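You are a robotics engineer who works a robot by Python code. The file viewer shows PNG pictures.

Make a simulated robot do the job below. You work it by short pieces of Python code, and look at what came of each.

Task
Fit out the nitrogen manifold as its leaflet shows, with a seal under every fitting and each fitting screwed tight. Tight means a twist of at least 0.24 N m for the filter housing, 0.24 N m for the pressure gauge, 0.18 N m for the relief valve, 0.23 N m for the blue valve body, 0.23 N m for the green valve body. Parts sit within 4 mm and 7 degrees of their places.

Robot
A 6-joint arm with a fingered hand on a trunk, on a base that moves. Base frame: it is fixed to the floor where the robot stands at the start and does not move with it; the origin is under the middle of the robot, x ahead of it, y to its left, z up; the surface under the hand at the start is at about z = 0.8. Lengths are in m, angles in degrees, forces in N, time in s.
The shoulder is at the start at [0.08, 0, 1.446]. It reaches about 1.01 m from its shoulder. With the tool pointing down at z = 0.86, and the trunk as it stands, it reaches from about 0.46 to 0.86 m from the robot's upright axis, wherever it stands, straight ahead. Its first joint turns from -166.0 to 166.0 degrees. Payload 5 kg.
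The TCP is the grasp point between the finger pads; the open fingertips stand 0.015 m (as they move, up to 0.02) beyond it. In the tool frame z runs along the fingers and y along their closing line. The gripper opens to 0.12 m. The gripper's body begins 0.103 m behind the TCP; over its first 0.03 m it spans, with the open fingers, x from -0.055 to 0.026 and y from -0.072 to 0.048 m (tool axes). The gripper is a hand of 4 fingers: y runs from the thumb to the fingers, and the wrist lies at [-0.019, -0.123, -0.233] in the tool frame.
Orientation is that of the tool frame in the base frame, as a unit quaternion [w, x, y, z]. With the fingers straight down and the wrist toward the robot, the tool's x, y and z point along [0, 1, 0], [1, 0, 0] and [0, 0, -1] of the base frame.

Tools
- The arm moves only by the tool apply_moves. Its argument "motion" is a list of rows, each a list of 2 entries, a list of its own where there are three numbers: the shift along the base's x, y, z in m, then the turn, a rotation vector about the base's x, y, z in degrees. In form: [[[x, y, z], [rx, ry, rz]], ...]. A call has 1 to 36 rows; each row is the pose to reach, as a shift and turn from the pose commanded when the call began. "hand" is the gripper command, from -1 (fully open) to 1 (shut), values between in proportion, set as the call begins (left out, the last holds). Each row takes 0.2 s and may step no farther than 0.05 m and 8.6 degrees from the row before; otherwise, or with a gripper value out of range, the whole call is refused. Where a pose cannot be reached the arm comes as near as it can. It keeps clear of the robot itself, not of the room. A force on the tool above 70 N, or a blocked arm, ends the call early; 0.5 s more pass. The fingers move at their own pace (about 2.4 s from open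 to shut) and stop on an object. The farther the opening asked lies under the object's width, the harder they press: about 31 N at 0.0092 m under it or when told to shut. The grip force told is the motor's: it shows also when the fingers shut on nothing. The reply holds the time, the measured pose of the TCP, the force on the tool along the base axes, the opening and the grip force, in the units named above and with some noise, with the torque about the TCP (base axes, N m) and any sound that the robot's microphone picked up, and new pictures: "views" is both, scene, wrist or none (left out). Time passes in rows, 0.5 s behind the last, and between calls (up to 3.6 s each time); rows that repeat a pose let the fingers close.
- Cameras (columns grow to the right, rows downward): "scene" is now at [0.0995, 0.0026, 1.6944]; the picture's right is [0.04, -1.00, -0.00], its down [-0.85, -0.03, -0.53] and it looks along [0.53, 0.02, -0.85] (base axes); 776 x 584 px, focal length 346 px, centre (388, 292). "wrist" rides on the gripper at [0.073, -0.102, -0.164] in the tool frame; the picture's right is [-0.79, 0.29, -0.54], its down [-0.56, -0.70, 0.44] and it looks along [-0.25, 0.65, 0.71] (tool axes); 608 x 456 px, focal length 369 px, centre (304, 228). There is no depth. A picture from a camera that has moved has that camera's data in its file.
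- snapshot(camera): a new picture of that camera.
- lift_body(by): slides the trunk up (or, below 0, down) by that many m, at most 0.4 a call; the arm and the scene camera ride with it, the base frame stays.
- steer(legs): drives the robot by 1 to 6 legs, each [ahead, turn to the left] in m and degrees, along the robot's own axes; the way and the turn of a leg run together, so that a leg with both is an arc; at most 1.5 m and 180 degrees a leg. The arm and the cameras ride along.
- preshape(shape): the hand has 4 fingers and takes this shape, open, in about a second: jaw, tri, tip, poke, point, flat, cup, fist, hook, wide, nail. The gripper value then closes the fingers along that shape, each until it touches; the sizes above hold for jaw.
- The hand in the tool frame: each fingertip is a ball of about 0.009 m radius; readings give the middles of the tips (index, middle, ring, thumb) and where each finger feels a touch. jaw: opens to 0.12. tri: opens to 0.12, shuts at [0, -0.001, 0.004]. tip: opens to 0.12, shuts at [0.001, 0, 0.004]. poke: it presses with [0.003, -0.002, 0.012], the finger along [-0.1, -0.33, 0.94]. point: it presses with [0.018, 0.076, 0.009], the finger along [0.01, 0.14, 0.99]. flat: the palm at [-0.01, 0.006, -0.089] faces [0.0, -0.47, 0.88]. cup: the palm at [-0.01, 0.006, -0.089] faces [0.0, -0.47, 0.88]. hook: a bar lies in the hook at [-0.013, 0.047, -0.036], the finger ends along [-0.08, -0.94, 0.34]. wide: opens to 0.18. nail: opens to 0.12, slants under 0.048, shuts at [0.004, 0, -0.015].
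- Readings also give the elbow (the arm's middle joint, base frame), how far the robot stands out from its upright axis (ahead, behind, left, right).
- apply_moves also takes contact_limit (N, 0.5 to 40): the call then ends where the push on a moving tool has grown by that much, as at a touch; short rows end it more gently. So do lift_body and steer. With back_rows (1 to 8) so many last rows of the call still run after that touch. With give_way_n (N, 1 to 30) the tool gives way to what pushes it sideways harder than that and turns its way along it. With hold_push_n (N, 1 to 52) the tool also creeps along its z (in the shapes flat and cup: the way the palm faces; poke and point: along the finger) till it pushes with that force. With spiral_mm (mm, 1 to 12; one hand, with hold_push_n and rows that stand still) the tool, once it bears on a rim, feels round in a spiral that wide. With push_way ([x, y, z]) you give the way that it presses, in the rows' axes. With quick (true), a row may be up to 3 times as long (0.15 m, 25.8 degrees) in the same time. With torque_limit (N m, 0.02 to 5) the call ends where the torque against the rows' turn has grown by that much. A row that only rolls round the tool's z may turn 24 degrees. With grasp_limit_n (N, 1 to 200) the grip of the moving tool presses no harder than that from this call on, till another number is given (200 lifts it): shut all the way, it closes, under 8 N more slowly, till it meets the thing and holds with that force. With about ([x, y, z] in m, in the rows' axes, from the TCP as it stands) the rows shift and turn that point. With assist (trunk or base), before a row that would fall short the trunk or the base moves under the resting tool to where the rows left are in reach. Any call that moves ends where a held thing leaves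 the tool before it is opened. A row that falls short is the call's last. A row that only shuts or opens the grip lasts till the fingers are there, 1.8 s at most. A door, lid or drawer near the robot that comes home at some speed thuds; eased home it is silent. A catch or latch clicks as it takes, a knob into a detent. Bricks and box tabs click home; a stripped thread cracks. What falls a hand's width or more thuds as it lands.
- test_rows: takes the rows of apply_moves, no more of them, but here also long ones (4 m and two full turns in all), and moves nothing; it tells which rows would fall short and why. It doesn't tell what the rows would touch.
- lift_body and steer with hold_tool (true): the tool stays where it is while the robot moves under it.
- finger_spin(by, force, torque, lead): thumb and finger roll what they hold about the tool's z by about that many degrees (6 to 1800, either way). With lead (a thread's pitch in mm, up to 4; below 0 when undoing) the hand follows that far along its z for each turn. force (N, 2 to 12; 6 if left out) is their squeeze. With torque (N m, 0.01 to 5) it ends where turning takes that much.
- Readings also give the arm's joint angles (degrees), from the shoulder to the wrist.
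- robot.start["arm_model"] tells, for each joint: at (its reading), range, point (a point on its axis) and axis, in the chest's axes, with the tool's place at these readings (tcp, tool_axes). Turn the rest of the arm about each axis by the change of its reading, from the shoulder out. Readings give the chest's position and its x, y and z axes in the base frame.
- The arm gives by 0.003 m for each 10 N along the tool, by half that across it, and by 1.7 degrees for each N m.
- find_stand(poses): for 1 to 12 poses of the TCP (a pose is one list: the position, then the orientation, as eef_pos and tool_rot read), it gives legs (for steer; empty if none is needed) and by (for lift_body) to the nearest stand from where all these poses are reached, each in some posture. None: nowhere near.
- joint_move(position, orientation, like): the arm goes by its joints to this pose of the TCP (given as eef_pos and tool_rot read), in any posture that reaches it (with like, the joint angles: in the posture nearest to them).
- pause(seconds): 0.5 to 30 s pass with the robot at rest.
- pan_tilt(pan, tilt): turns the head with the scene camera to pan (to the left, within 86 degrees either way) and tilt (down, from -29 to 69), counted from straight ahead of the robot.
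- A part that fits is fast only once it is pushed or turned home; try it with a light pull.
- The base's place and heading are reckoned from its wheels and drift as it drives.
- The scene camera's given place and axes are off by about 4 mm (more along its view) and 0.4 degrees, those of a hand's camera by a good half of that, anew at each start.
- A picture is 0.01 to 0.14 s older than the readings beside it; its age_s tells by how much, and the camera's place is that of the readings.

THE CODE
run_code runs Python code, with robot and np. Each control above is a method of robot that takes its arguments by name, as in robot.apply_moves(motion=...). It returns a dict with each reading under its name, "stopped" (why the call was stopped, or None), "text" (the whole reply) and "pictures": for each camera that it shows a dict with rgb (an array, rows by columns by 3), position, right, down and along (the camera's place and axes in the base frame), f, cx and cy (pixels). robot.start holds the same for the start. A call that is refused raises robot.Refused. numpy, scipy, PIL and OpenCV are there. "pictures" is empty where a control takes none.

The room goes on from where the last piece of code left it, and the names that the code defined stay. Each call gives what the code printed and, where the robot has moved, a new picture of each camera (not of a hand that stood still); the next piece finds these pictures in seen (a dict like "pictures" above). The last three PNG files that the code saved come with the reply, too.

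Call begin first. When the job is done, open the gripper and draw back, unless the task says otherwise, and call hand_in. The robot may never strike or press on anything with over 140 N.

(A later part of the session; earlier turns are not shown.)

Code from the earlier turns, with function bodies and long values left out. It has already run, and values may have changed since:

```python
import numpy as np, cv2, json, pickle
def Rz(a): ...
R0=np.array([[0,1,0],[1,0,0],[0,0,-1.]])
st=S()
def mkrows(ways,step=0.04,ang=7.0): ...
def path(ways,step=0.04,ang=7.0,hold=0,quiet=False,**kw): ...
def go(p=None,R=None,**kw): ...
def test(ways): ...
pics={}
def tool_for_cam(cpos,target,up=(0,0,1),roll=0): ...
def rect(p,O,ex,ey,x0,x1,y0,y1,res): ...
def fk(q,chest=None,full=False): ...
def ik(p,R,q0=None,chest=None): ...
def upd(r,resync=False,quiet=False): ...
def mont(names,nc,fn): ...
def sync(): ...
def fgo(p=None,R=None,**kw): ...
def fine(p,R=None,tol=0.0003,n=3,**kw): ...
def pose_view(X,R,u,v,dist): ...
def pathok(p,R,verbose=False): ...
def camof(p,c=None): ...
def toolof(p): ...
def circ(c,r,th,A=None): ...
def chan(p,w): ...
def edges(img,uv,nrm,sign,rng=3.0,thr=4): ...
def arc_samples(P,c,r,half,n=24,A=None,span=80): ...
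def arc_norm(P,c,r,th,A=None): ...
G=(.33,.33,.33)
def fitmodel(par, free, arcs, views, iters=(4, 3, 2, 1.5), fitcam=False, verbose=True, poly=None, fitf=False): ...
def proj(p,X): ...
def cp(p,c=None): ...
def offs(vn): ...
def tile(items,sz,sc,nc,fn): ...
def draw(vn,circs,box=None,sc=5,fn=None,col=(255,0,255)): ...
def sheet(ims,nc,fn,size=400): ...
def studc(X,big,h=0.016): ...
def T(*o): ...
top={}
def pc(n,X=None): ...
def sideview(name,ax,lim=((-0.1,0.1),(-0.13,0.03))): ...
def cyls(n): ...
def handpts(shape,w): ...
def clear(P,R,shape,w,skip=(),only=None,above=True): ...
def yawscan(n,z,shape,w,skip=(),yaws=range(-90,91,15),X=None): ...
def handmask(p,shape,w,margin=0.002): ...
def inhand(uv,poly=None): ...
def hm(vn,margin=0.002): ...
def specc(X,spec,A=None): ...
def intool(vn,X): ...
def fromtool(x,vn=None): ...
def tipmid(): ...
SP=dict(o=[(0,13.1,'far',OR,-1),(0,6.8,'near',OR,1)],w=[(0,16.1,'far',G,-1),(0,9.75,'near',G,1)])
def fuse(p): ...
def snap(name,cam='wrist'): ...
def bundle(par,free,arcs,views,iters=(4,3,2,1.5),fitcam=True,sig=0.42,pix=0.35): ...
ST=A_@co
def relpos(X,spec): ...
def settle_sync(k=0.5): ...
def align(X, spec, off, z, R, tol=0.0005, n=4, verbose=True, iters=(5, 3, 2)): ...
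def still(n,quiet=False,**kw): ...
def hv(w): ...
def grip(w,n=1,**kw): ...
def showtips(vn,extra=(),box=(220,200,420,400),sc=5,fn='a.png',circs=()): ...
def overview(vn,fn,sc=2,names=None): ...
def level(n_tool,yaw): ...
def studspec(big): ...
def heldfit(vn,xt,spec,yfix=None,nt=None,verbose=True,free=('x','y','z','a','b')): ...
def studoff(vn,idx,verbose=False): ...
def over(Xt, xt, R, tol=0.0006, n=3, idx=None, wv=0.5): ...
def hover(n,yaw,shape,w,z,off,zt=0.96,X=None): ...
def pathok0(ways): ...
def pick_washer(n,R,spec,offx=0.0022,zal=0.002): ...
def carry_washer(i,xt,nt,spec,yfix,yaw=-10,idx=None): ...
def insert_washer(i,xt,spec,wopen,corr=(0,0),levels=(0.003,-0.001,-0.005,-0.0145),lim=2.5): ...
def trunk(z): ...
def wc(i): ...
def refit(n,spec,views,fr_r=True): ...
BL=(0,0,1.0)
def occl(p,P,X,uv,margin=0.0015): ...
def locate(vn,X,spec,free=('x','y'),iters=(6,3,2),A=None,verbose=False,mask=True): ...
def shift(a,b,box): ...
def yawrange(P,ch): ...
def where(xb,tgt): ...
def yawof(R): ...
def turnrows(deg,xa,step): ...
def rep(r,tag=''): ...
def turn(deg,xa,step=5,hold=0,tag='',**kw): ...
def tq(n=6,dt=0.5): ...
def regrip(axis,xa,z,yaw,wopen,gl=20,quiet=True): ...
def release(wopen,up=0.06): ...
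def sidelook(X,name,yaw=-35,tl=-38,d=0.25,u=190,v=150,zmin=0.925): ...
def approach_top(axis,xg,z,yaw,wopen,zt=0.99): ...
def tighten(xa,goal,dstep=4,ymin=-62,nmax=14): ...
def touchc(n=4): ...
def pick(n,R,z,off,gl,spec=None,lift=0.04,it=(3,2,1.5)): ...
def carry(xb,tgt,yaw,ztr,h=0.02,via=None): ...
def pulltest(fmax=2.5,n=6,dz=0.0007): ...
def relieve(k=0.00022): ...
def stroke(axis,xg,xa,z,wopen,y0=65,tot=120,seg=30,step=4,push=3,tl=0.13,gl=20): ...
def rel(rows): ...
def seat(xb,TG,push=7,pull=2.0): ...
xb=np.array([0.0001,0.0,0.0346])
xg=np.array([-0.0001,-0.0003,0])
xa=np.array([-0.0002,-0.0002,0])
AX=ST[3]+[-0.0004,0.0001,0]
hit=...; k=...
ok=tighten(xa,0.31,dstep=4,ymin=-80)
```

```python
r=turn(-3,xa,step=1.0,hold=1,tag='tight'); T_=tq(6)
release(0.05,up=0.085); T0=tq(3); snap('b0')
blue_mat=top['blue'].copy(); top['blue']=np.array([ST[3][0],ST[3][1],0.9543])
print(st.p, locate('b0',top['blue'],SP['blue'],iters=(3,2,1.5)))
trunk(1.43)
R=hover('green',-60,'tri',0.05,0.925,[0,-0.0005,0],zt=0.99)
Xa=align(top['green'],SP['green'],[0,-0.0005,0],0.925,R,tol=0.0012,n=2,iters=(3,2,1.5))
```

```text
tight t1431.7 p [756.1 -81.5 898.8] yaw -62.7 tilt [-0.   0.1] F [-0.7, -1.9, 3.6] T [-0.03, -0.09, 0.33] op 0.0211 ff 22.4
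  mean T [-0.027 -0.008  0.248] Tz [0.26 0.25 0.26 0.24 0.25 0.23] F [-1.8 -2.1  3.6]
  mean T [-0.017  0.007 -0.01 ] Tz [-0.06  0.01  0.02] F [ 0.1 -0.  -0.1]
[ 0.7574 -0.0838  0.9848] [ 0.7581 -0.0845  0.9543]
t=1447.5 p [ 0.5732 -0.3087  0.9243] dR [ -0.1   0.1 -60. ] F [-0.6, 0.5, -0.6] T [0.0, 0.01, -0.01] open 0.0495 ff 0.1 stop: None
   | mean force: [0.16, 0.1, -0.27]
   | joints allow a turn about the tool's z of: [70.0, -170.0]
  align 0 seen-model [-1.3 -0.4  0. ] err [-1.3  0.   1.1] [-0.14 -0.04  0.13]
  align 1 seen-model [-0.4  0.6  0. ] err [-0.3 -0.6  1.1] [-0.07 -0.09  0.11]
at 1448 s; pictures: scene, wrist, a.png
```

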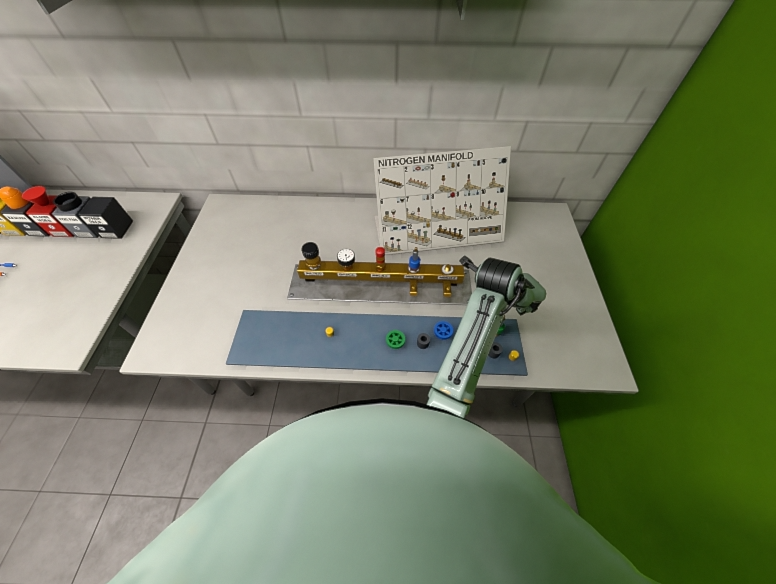

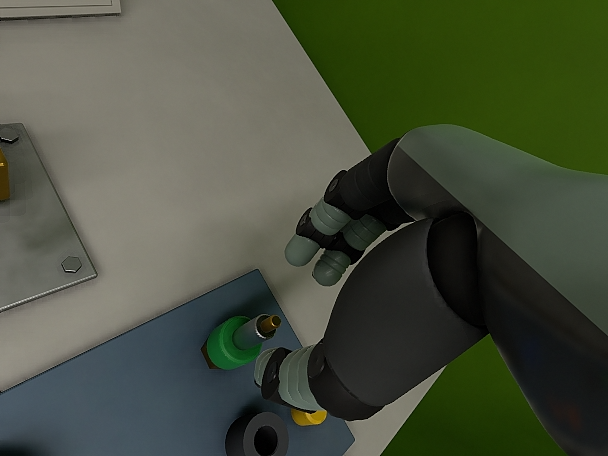

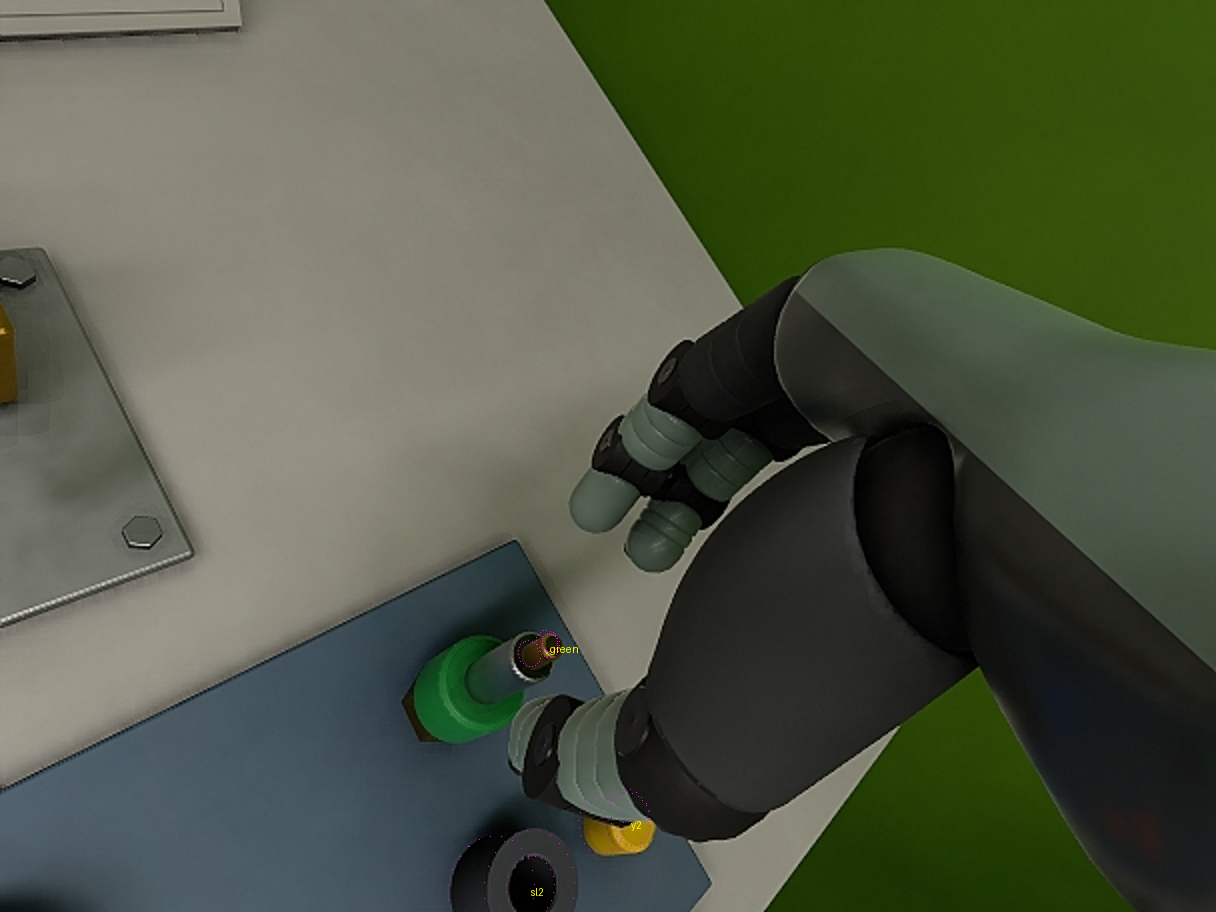

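```python
pics['n3']=pics['t']
r=go(st.p+[0,0,-0.055],step=0.005,hold=2,contact_limit=3,quiet=True); rep(r,'down'); assert not r['stopped']
x1=pick('green',R,0.8425,np.array([0,-0.0003,0]),15,lift=0.05); print(x1, st.p)
```

```text
down t1451.0 p [ 572.4 -306.4  868.8] yaw -60.1 tilt [0.1 0.1] F [0.33, -0.05, -0.33] T [0.02, 0.06, 0.02] op 0.0495 ff 0.1
  align 0 seen-model [-0.4  0.3  0. ] err [ 0.8 -1.1  1.7] [-0.09 -0.11  0.06]
  align 1 seen-model [0.2 0.4 0. ] err [ 0.8 -1.1  0.5] [-0.14 -0.05  0.11]
  align 2 seen-model [ 0.1 -0.5  0. ] err [-0.2 -0.2  0.5] [-0.08 -0.    0.07]
  align 0 seen-model [-0.7 -0.3  0. ] err [ 0.8  0.5 -1.5] [-0.17 -0.12  0.1 ]
  align 1 seen-model [-0.9 -1.7  0. ] err [-0.3 -1.  -0.8] [-0.11 -0.1  -0.  ]
  align 2 seen-model [-0.2 -0.2  0. ] err [-0.3  1.5  0.5] [-0.06 -0.08  0.12]
  align 3 seen-model [0.1 0.2 0. ] err [-0.4  0.4  0.5] [-0.08 -0.06  0.03]
grip t1458.7 p [ 574.1 -307.7  841.8] yaw -60.0 tilt [-0.1  0.1] F [-0.09, 0.32, -0.01] T [0.0, 0.0, 0.01] op 0.0221 ff 10.2
lift t1460.6 p [ 573.4 -306.1  890.7] yaw -60.0 tilt [-0.1  0.1] F [-0.28, 0.27, -2.07] T [-0.02, -0.03, -0.01] op 0.0216 ff 14.7
g0 top in tool [ -0.1  -0.9 -53.7]
g top in tool [ -0.2  -0.8 -53.7]
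t top in tool [ -0.3  -0.6 -53.7]
touch centre [-0.3 -0.8] r 16.4 z [5.  4.9 4.5] F [0.02, 0.13, -2.07]
[-0.0003 -0.0006 -0.0537] [ 0.5734 -0.3081  0.8929]
at 1463 s; pictures: scene, wrist, b.png
```

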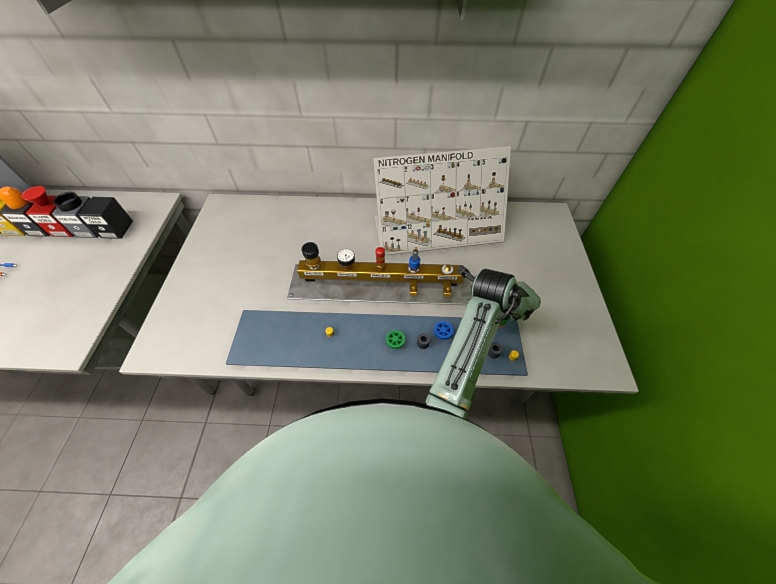

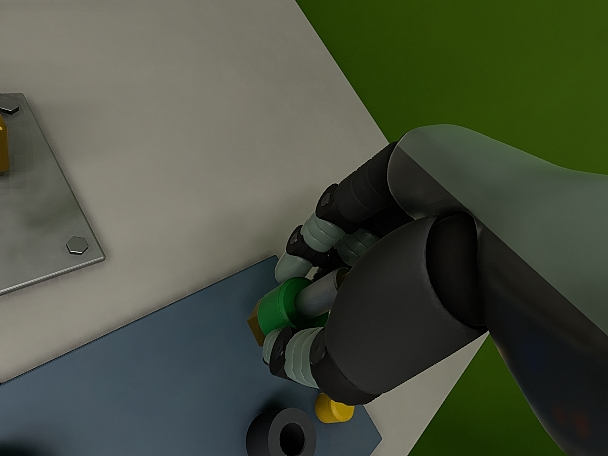

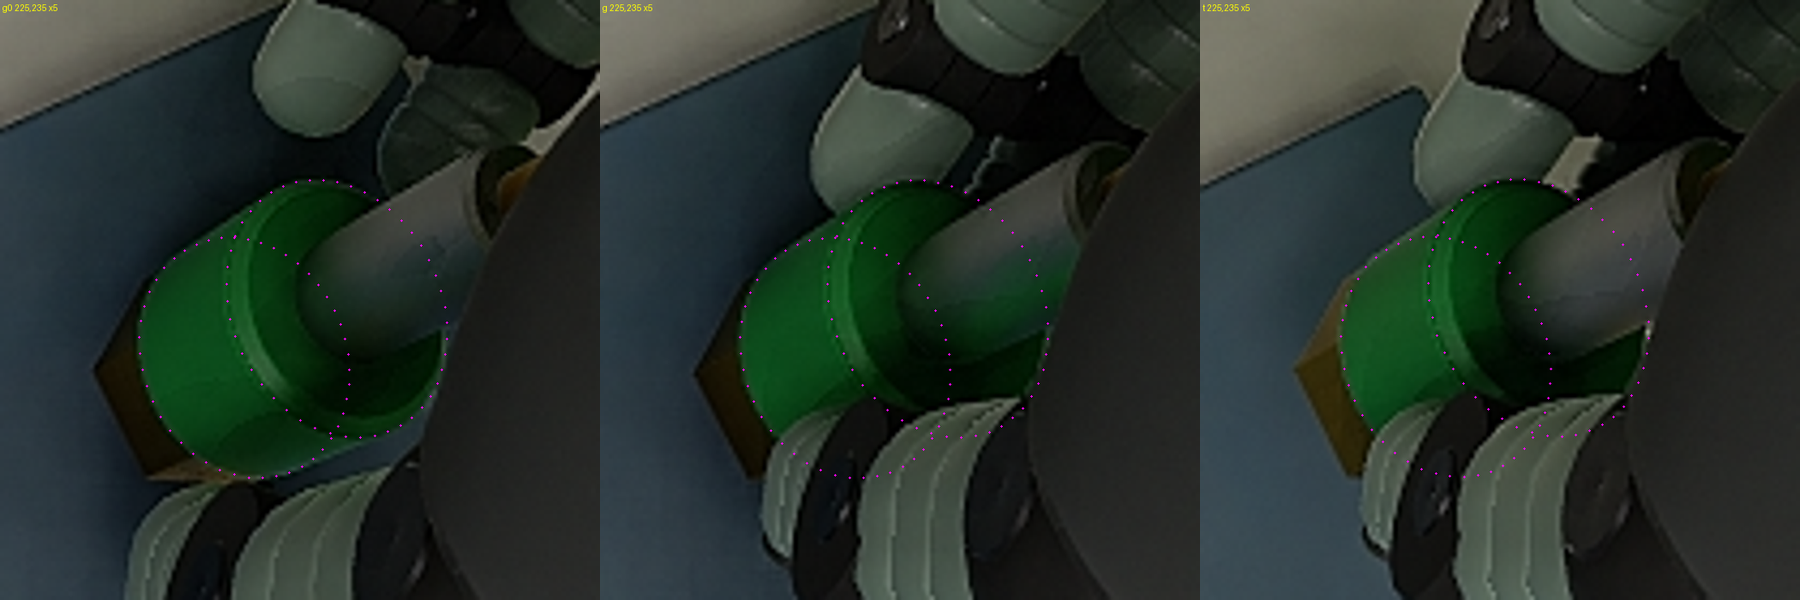

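```python
pics['n4']=pics['t']
xb=np.array([-0.0003,-0.0007,0.0344])
for yaw in range(-90,76,15):
    Rr=Rz(yaw)@R0; c=clear(np.array([ST[4][0],ST[4][1],0.901]),Rr,'tri',0.05,only=['red','blue'],above=False); print(yaw, round(c[0]*1000),c[1],end='; ')
R=carry(xb,ST[4],45,0.975,h=0.03)
trunk(1.36)
e=over(ST[4]+[0,0,0.028],xb,R,n=2); overview('t','a.png')
```

```text
-90 31 blue; -75 34 blue; -60 41 blue; -45 51 blue; -30 62 blue; -15 72 blue; 0 68 blue; 15 59 blue; 30 50 blue; 45 40 blue; 60 32 blue; 75 29 blue;   over 0 vis [0. 0. 0.] err [ 2.4 -0.4 -1.9] [ 0.33 -0.17  0.13]
  over 1 vis [0. 0. 0.] err [-0.1  0.1  0. ] [ 0.31 -0.21  0.13]
at 1471 s; pictures: scene, wrist, a.png
```

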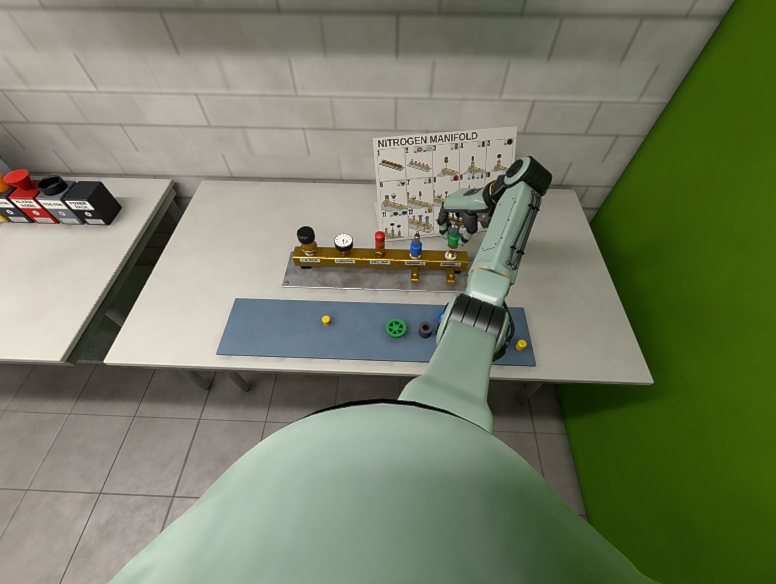

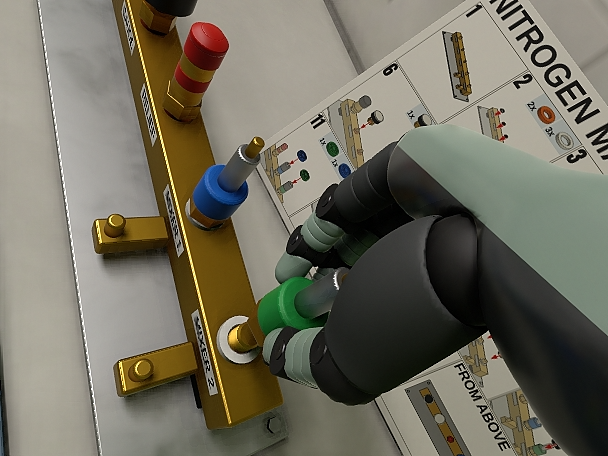

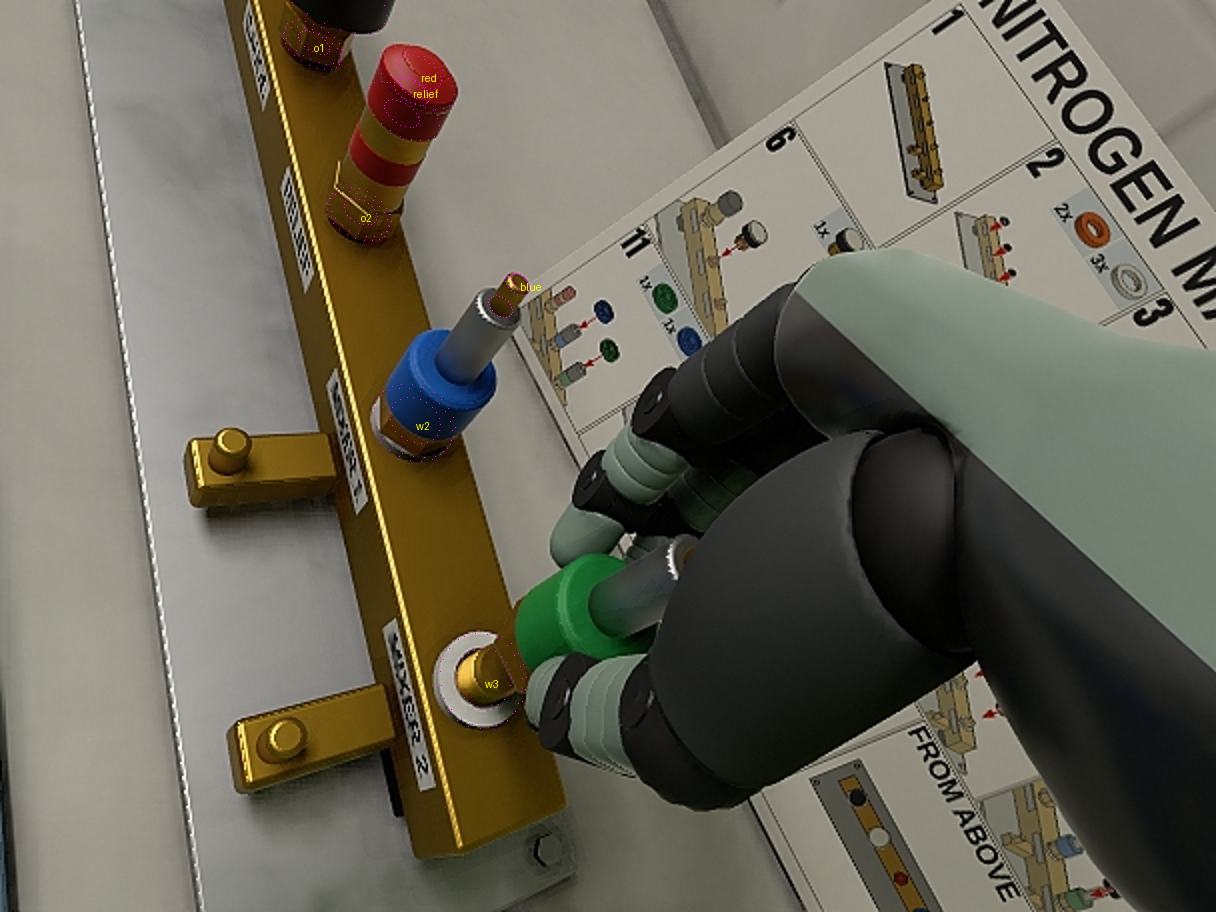

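```python
pics['n5']=pics['t']
go(st.p+[0,0,-0.023],step=0.006,hold=2,quiet=True)
e=over(ST[4]+[0,0,0.004],xb,R,n=3)
r=go(st.p+[0,0,-0.018],step=0.001,contact_limit=4,hold=1,quiet=True); rep(r,'down'); where(xb,ST[4])
relieve(); e=where(xb,ST[4])
if e[2]<-6:
    r=still(6,quiet=True,hold_push_n=4); rep(r,'push'); where(xb,ST[4]); pics['n6']=pics['t']
    xa=np.array([-0.0003,-0.0006,0])
    for k in range(4):
        r=turn(-30,xa,step=4,hold_push_n=4,torque_limit=0.13,tag='turn')
        if r['stopped']: break
    where(xb,ST[4]); pics['n7']=pics['t']
    print(pulltest(2.0+2.2,n=8)); where(xb,ST[4]); touchc()
```

```text
over 0 vis [0. 0. 0.] err [ 0.7  0.9 -1.1] [ 0.25 -0.18  0.24]
  over 1 vis [0. 0. 0.] err [ 0.4 -0.1 -1.2] [ 0.33 -0.14  0.17]
t=1476.8 p [ 0.7541 -0.1825  0.9061] dR [-0.2  0.2 45. ] F [0.1, -0.4, -2.1] T [0.01, 0.07, 0.0] open 0.0218 ff 14.8 stop: stopped in row 15: the force on the tool changed by as much as was asked; the commanded pose now lies on the row's line, as far along as the tool got
   | touch: [[0.0088, 0.0123, 0.0048], [-0.0087, 0.0121, 0.0036], -, [0.0005, -0.0174, 0.0044]]
   | joints allow a turn about the tool's z of: [160.0, -20.0]
   | stopped in row 15: the force on the tool changed by as much as was asked; the commanded pose now lies on the row's line, as far along as the tool got
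down t1476.8 p [ 754.1 -182.5  906.1] yaw 45.0 tilt [-0.1 -0.3] F [0.1, -0.4, -2.1] T [0.01, 0.07, 0.0] op 0.0218 ff 14.8 stopped in row 15: the force on the tool changed by as much as was asked; the commanded pose now lies on the row's line, as far along as the tool got
bottom-stud top mm [ 0.   0.  -7.4] yaw 44.8
relieve t1478.5 p [ 754.  -182.5  906.2] yaw 45.0 tilt [-0.1 -0.3] F [-1.51, -0.1, -1.76] T [0.01, 0.0, -0.04] op 0.0219 ff 14.9
bottom-stud top mm [-0.1 -0.  -7.3] yaw 44.8
push t1479.9 p [ 754.1 -182.6  905.9] yaw 45.0 tilt [-0.1 -0.3] F [-1.96, 0.38, 1.47] T [0.07, 0.03, 0.0] op 0.0218 ff 14.5
bottom-stud top mm [ 0.  -0.1 -7.6] yaw 44.8
turn t1481.9 p [ 754.2 -182.9  905.8] yaw 15.1 tilt [0. 0.] F [-1.3, -1.4, 1.9] T [0.0, -0.01, 0.03] op 0.0219 ff 15.2
turn t1484.1 p [ 754.1 -182.8  904.3] yaw -14.7 tilt [0. 0.] F [-1.6, -2.0, 2.5] T [-0.03, -0.12, 0.02] op 0.0232 ff 15.7
turn t1486.0 p [ 753.9 -183.   904.5] yaw -44.7 tilt [ 0.  -0.1] F [-2.2, -2.8, 2.6] T [-0.04, -0.05, 0.05] op 0.0222 ff 15.0
turn t1488.0 p [ 753.6 -183.1  904.4] yaw -74.9 tilt [ 0.1 -0.2] F [-3.9, -2.1, 3.2] T [-0.05, 0.02, 0.04] op 0.0218 ff 15.5
bottom-stud top mm [-0.4  0.9 -9.2] yaw -75.1
pull t1488.8 p [ 753.6 -183.2  904.5] yaw -74.9 tilt [ 0.  -0.1] F [-3.04, -0.93, 0.93] T [-0.04, 0.02, 0.02] op 0.0218 ff 15.0
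pull t1489.7 p [ 753.6 -183.3  904.6] yaw -74.9 tilt [ 0.  -0.1] F [-2.78, -0.35, -0.87] T [-0.05, -0.01, 0.02] op 0.0218 ff 15.3
pull t1490.6 p [ 753.6 -183.3  904.6] yaw -74.9 tilt [ 0.  -0.1] F [-2.9, -0.64, -0.66] T [0.01, 0.03, 0.04] op 0.0218 ff 15.1
pull t1491.5 p [ 753.6 -183.3  904.7] yaw -74.9 tilt [ 0.  -0.1] F [-2.92, -0.51, -2.34] T [-0.02, -0.01, 0.02] op 0.0218 ff 15.3
pull t1492.6 p [ 753.6 -183.3  904.7] yaw -74.9 tilt [ 0.  -0.1] F [-2.88, -0.81, -2.44] T [-0.03, -0.01, 0.02] op 0.022 ff 14.4
pull t1493.5 p [ 753.6 -183.3  904.8] yaw -74.9 tilt [-0.1 -0. ] F [-3.14, -0.35, -4.69] T [-0.03, 0.05, 0.02] op 0.022 ff 14.8
True
bottom-stud top mm [-0.6  0.5 -8.6] yaw -74.9
touch centre [-0.6 -0.8] r 16.1 z [4.8 5.1 3.2] F [-2.79, -0.45, -4.11]
at 1496 s; pictures: scene, wrist
```

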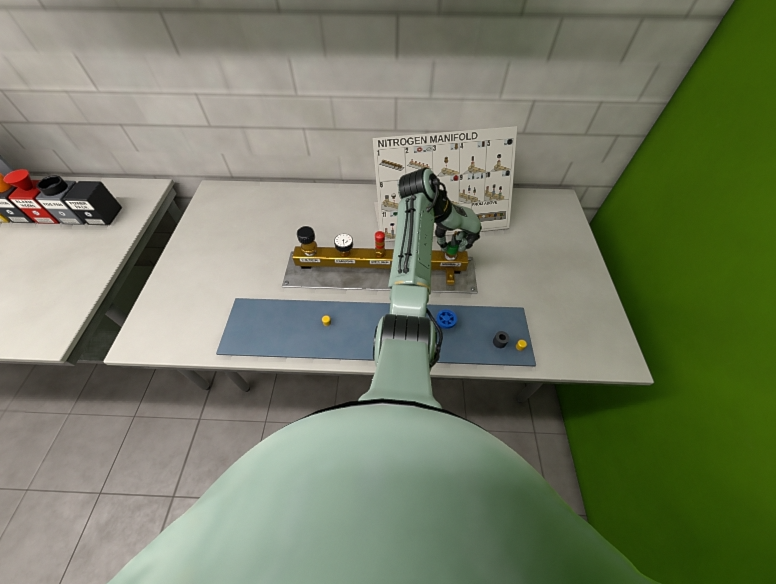

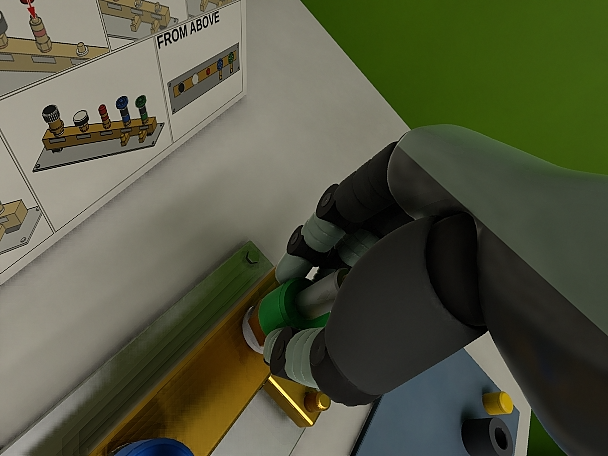

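```python
xg=np.array([-0.0002,-0.0005,0]); xa=np.array([-0.0003,-0.0005,0]); AX=ST[4]+[-0.0004,-0.0001,0]
for k in range(9):
    hit=stroke(AX,xg,xa,0.9035-0.0004*k,0.05,y0=45,tot=120,gl=25)
    if hit: break
print(k,hit)
```

```text
turn t1512.0 p [ 753.8 -183.5  900.3] yaw -75.2 tilt [-0.1 -0. ] F [1.3, -1.1, 1.8] T [-0.03, 0.02, 0.03] op 0.0208 ff 25.8 [0.04, 0.03, 0.0, 0.03]
turn t1529.5 p [ 753.7 -184.3  900.7] yaw -74.6 tilt [0.1 0. ] F [-2.0, -2.0, 2.0] T [-0.01, 0.05, 0.05] op 0.0211 ff 25.1 [0.0, 0.01, 0.06, 0.05]
turn t1548.1 p [ 752.2 -184.3  904.3] yaw -75.1 tilt [-0.1 -0.1] F [-8.6, -0.6, 3.4] T [-0.03, 0.05, 0.05] op 0.0199 ff 24.8 [0.01, 0.05, 0.03, 0.05]
turn t1567.6 p [ 753.3 -182.6  901.8] yaw -74.9 tilt [ 0.1 -0.1] F [0.9, -1.8, 2.7] T [0.03, 0.01, 0.01] op 0.0227 ff 25.2 [-0.01, 0.02, 0.06, 0.01]
turn t1585.6 p [ 754.4 -183.2  900.4] yaw -75.1 tilt [-0.2  0.3] F [-2.1, 0.9, 4.2] T [0.02, -0.01, 0.03] op 0.0212 ff 25.0 [0.01, 0.02, 0.04, 0.03]
turn t1603.4 p [ 753.2 -184.3  899.4] yaw -74.8 tilt [ 0.3 -0.2] F [-3.1, 1.7, 3.5] T [0.01, 0.04, 0.04] op 0.0204 ff 25.3 [0.02, 0.05, 0.04, 0.04]
turn t1621.4 p [ 754.  -183.   900.6] yaw -75.1 tilt [0.2 0. ] F [-1.0, 2.3, 3.3] T [0.02, 0.03, 0.05] op 0.0226 ff 24.8 [0.03, 0.05, 0.02, 0.05]
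grip t1631.5 p [ 753.1 -181.3  901.1] yaw 45.0 tilt [0.1 0.2] F [-0.25, -0.05, 0.03] T [0.0, 0.0, -0.02] op 0.0234 ff 17.4
    [[0.008, 0.0134, 0.0033], [-0.0089, 0.0135, 0.0044], None, [0.0015, -0.0169, 0.0028]]
turn t1633.5 p [ 753.6 -181.2  900.8] yaw 15.1 tilt [0.  0.3] F [-1.1, 0.3, 2.1] T [-0.02, -0.03, 0.02] op 0.022 ff 25.4
turn t1635.5 p [ 753.7 -181.1  900.4] yaw -15.1 tilt [0.1 0.2] F [0.2, -0.9, 3.3] T [-0.02, -0.08, 0.04] op 0.022 ff 24.9
turn t1637.6 p [ 754.2 -180.6  900.2] yaw -44.8 tilt [0.5 0.3] F [3.0, 1.7, 2.8] T [-0.03, -0.04, 0.18] op 0.0218 ff 25.2
  mean T [-0.022 -0.025  0.185] Tz [0.17 0.2  0.18 0.19] F [2.2 0.7 3.2] [0.02, 0.04, 0.18]
7 True
at 1640 s; pictures: scene, wrist
```

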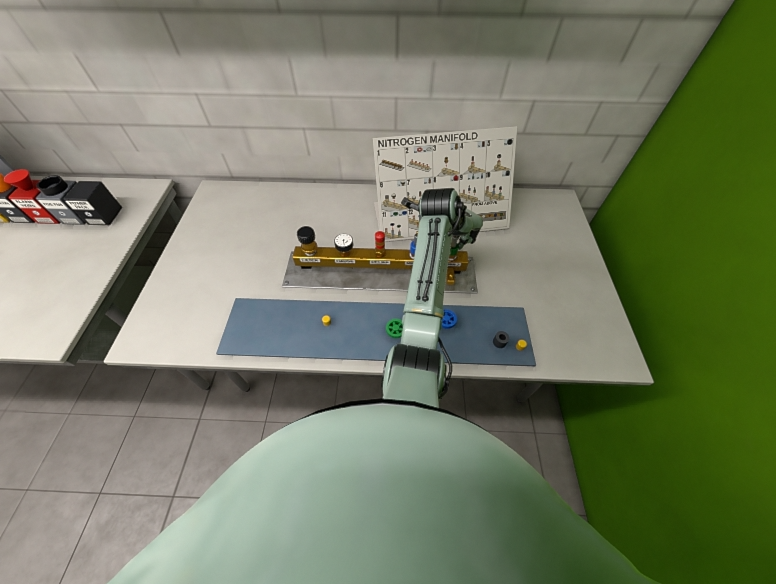

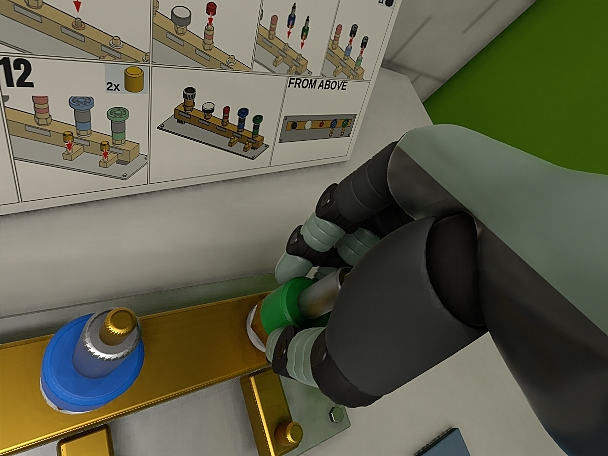

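```python
ok=tighten(xa,0.31,dstep=4,ymin=-85); print(ok, yawof(st.R)); T_=tq(4)
```

```text
tight t1640.7 p [ 753.8 -180.8  900.2] yaw -48.9 tilt [0.4 0. ] F [3.9, -2.2, 2.8] T [-0.11, -0.09, 0.22] op 0.022 ff 25.3
  mean T [-0.046 -0.06   0.206] Tz [0.16 0.22 0.22 0.19 0.24] F [ 3.2 -2.6  2.7]
tight t1644.3 p [ 753.9 -181.1  900.3] yaw -52.7 tilt [ 0.1 -0.1] F [3.2, -1.1, 2.1] T [-0.04, -0.03, 0.23] op 0.0216 ff 24.5
  mean T [-0.036 -0.06   0.242] Tz [0.23 0.25 0.25 0.22 0.26] F [ 3.3 -1.4  1.8]
tight t1647.9 p [ 753.6 -182.8  900.8] yaw -56.8 tilt [0.3 0.1] F [1.8, 0.0, 5.0] T [-0.01, -0.02, 0.26] op 0.0215 ff 24.9
  mean T [-0.006 -0.012  0.274] Tz [0.29 0.29 0.26 0.24 0.29] F [ 2.9 -0.1  3.8]
tight t1651.5 p [ 754.2 -182.4  900. ] yaw -60.5 tilt [ 0.3 -0.2] F [4.5, -2.8, 2.3] T [0.01, -0.03, 0.29] op 0.0216 ff 25.0
  mean T [-0.028 -0.04   0.296] Tz [0.31 0.3  0.32 0.25 0.3 ] F [ 4.1 -2.   2.2]
tight t1655.1 p [ 754.3 -182.5  900. ] yaw -64.7 tilt [ 0.2 -0.3] F [7.1, -1.9, 1.5] T [-0.05, -0.05, 0.31] op 0.0216 ff 24.7
  mean T [-0.01  -0.056  0.328] Tz [0.31 0.34 0.3  0.35 0.34] F [ 6.4 -2.1  2. ]
True -64.70640791810887
  mean T [-0.012 -0.042  0.32 ] Tz [0.34 0.33 0.31 0.3 ] F [ 6.5 -2.1  2.1]
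at 1660 s; pictures: scene, wrist
```

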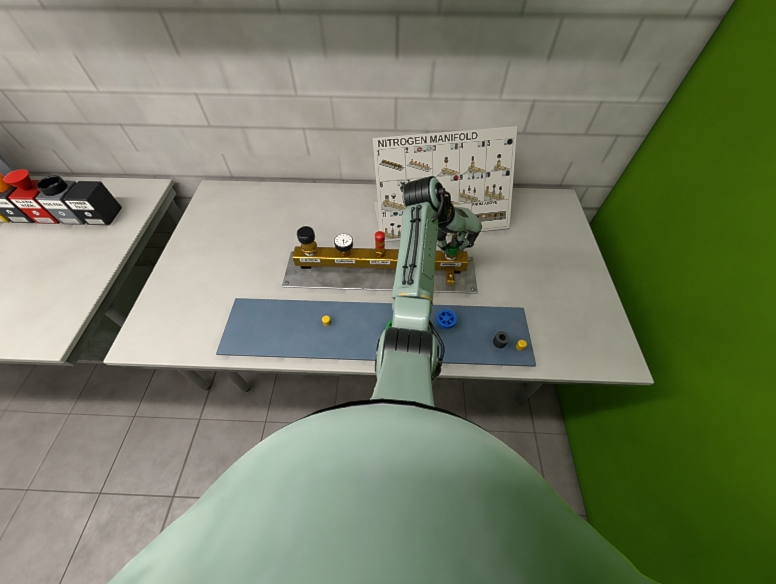

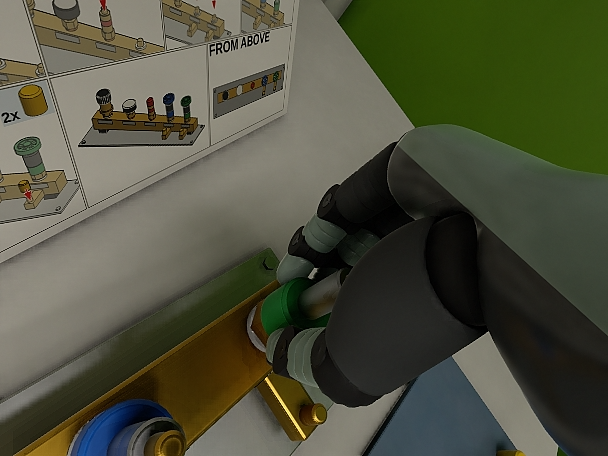

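```python
release(0.05,up=0.088); still(1,quiet=True); snap('b1')
top['green']=np.array([ST[4][0],ST[4][1],0.9543]); print(st.p, locate('b1',top['green'],SP['green'],iters=(3,2,1.5)))
AX=ST[3]+[-0.0004,0.0001,0]
approach_top(AX,xg,0.9005,10,0.05,zt=0.99)
r=regrip(AX,xg,0.9005,10,0.05,gl=28); still(4,quiet=True); relieve(); snap('k0')
ok=tighten(xa,0.30,dstep=2,ymin=-12); print(ok); snap('k1')
ims=[]
for vn in ('k0','k1'):
    P=cp(pics[vn]); Pt,Rt=toolof(pics[vn]); print(yawof(Rt)); ims.append(draw(vn,[],box=(225,265,345,385),sc=7))
sheet(ims,2,'a.png',840)
```

```text
[ 0.7549 -0.182   0.9896] [ 0.753  -0.1833  0.9543]
grip t1676.4 p [757.9 -82.3 900.1] yaw 9.8 tilt [-0.1 -0.2] F [0.81, -0.15, 0.03] T [-0.02, 0.0, -0.02] op 0.0211 ff 20.0
    [[0.0084, 0.0128, 0.0047], [-0.0064, 0.0136, 0.005], None, [-0.0003, -0.0175, 0.0038]]
tight t1679.4 p [757.1 -82.7 899.9] yaw 8.1 tilt [-0.2 -0.2] F [0.5, 1.9, 0.2] T [-0.01, 0.01, 0.05] op 0.0208 ff 28.3
  mean T [ 0.012 -0.018  0.094] Tz [0.07 0.11 0.11 0.09 0.09] F [-0.1  3.   0.1]
tight t1682.6 p [757.1 -82.3 900. ] yaw 6.3 tilt [-0.2 -0.1] F [-2.1, 2.4, 0.4] T [0.05, -0.01, 0.14] op 0.0202 ff 28.4
  mean T [ 0.014 -0.01   0.174] Tz [0.15 0.16 0.16 0.2  0.2 ] F [-0.3  3.  -0.1]
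tight t1686.0 p [757.1 -82.2 900. ] yaw 4.5 tilt [-0.2  0.1] F [0.1, 3.4, -0.6] T [0.04, -0.01, 0.3] op 0.0201 ff 27.6
  mean T [ 0.036 -0.012  0.31 ] Tz [0.34 0.31 0.3  0.31 0.29] F [-0.2  3.4  0.1]
True
9.969964179868251
4.608426916432431
at 1689 s; pictures: scene, wrist, a.png
```

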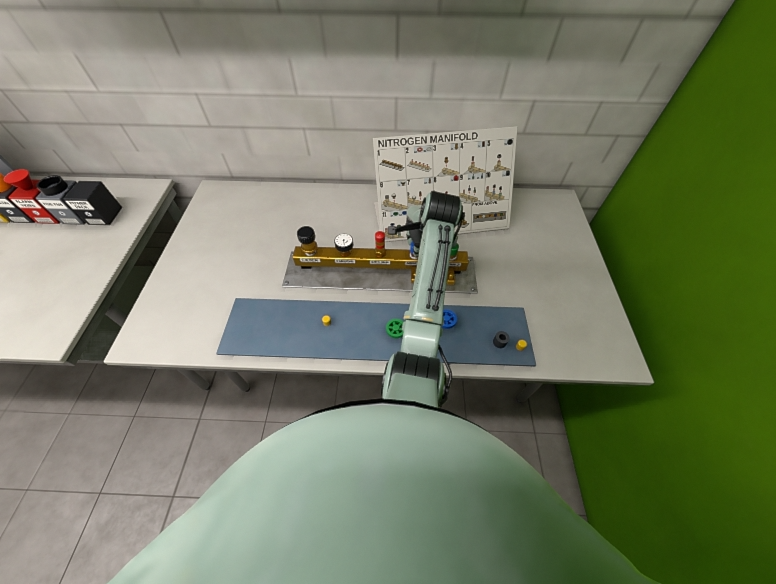

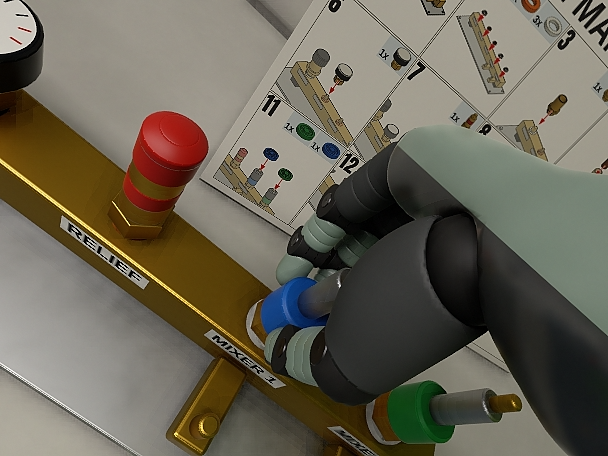

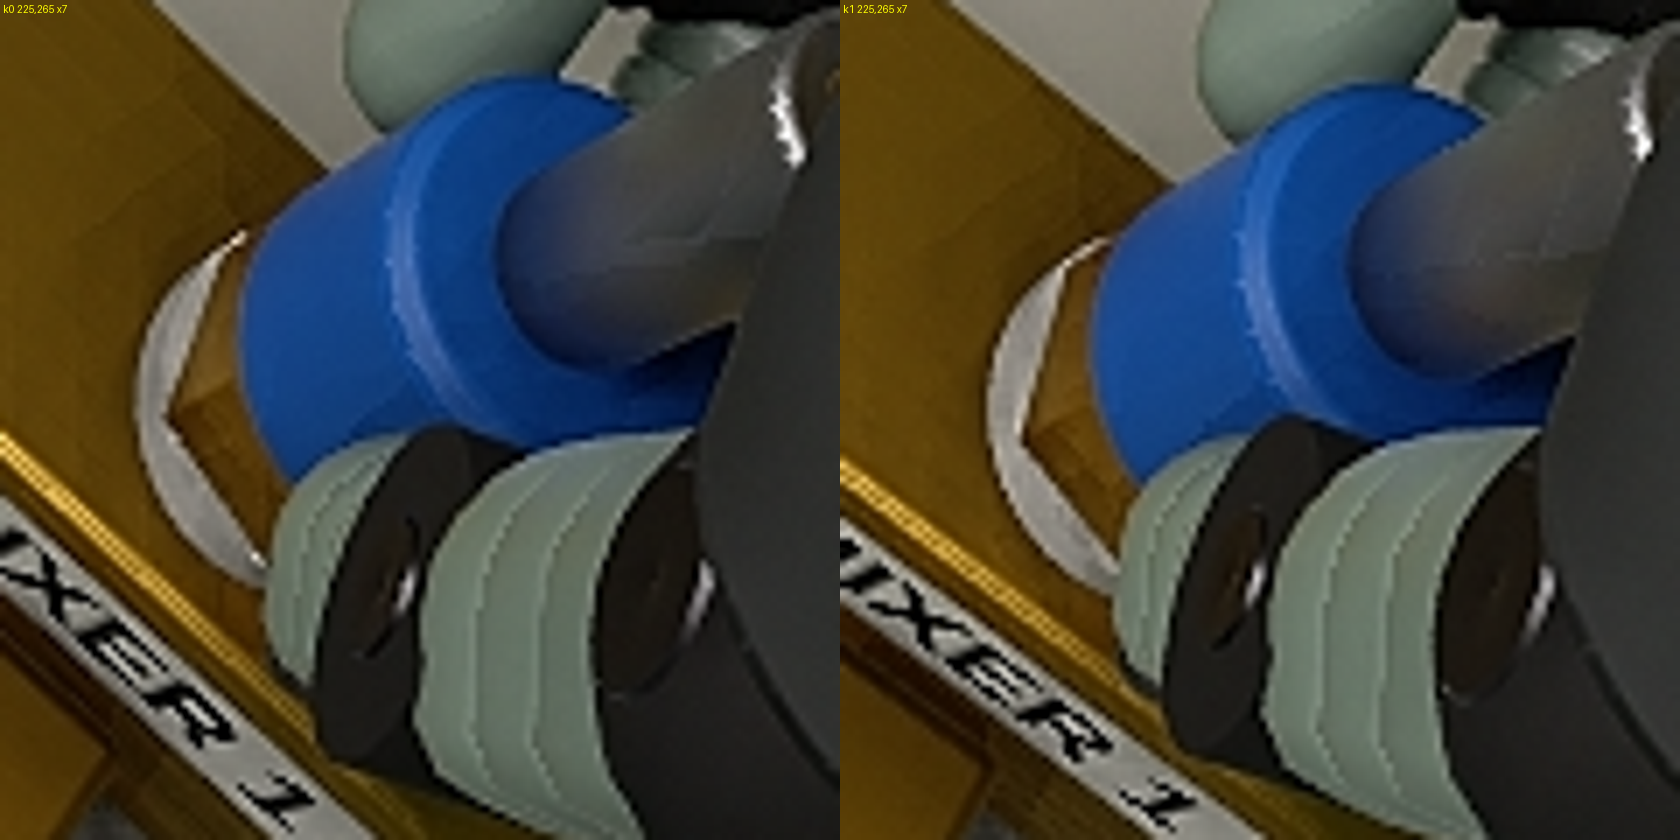

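```python
release(0.05,up=0.088); still(1,quiet=True); snap('b2')
DK=(0,0,1.0)
spec=[(0.5,16.5,'far',BL,1),(0,8.7,'all',G,1),(30,16.5,'near',BL,1)]
Xs1,sp1=refit('sl1',spec,['p4','p5','q5','n0']); print(Xs1,sp1)
Xs2,sp2=refit('sl2',spec,['p6','p7','n3','n4']); print(Xs2,sp2)
ims=[]
for vn in ('p4','p5','q5','n0'):
    u,v=proj(cp(pics[vn]),Xs1-[0,0,0.015]); ims.append(draw(vn,specc(Xs1,sp1),box=(int(u-45),int(v-45),int(u+45),int(v+45)),sc=5))
for vn in ('p6','p7','n3','n4'):
    u,v=proj(cp(pics[vn]),Xs2-[0,0,0.015]); ims.append(draw(vn,specc(Xs2,sp2),box=(int(u-45),int(v-45),int(u+45),int(v+45)),sc=5))
sheet(ims,4,'a.png',450)
yawscan('sl1',0.834,'tri',0.05); yawscan('sl2',0.834,'tri',0.05)
```

```text
n 331 med 0.145 {'x': '536.4(0.27)', 'y': '-100.5(0.22)', 'z': '837.2(0.56)', 'r0': '17.4(0.08)', 'r1': '8.8(0.03)', 'r2': '16.8(0.08)', 'd2': '29.0(0.26)'}
[ 0.7648 -0.6418  1.5005] [-0.0981 -0.2405 -0.1095] [2.5  2.5  2.5  0.25 0.25 0.25]
off rms [0.2649 0.4035 0.251 ]
[ 0.5364 -0.1005  0.8372] [(0.5, np.float64(17.39), 'far', (0, 0, 1.0), 1), (0.0, np.float64(8.79), 'all', (0.33, 0.33, 0.33), 1), (np.float64(29.0), np.float64(16.82), 'near', (0, 0, 1.0), 1)]
n 317 med 0.124 {'x': '508.7(0.22)', 'y': '-289.6(0.24)', 'z': '837.1(0.53)', 'r0': '17.5(0.06)', 'r1': '8.8(0.03)', 'r2': '16.9(0.08)', 'd2': '28.9(0.29)'}
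[ 0.7648 -0.6418  1.5005] [-0.0981 -0.2405 -0.1095] [2.5  2.5  2.5  0.25 0.25 0.25]
off rms [0.2492 0.341  0.0758]
[ 0.5087 -0.2896  0.8371] [(0.5, np.float64(17.49), 'far', (0, 0, 1.0), 1), (0.0, np.float64(8.76), 'all', (0.33, 0.33, 0.33), 1), (np.float64(28.9), np.float64(16.87), 'near', (0, 0, 1.0), 1)]
sl1 -90:1(bw) x  -75:-2(bw) x  -60:0(bw)  -45:-2(bw)  -30:-1(bw)  -15:4(bw)  0:12(bw)  15:22(bw)  30:18(gw)  45:10(gw)  60:5(gw) x  75:4(gw) x  90:2(gw) X
sl2 -90:-5(y2)  -75:-3(y2)  -60:4(y2)  -45:14(y2)  -30:23(y2)  -15:32(y2)  0:35(y2)  15:26(y2)  30:17(y2)  45:8(y2) x  60:1(y2) x  75:-3(y2) X  90:-0(y2) X
at 1693 s; pictures: scene, wrist, a.png
```

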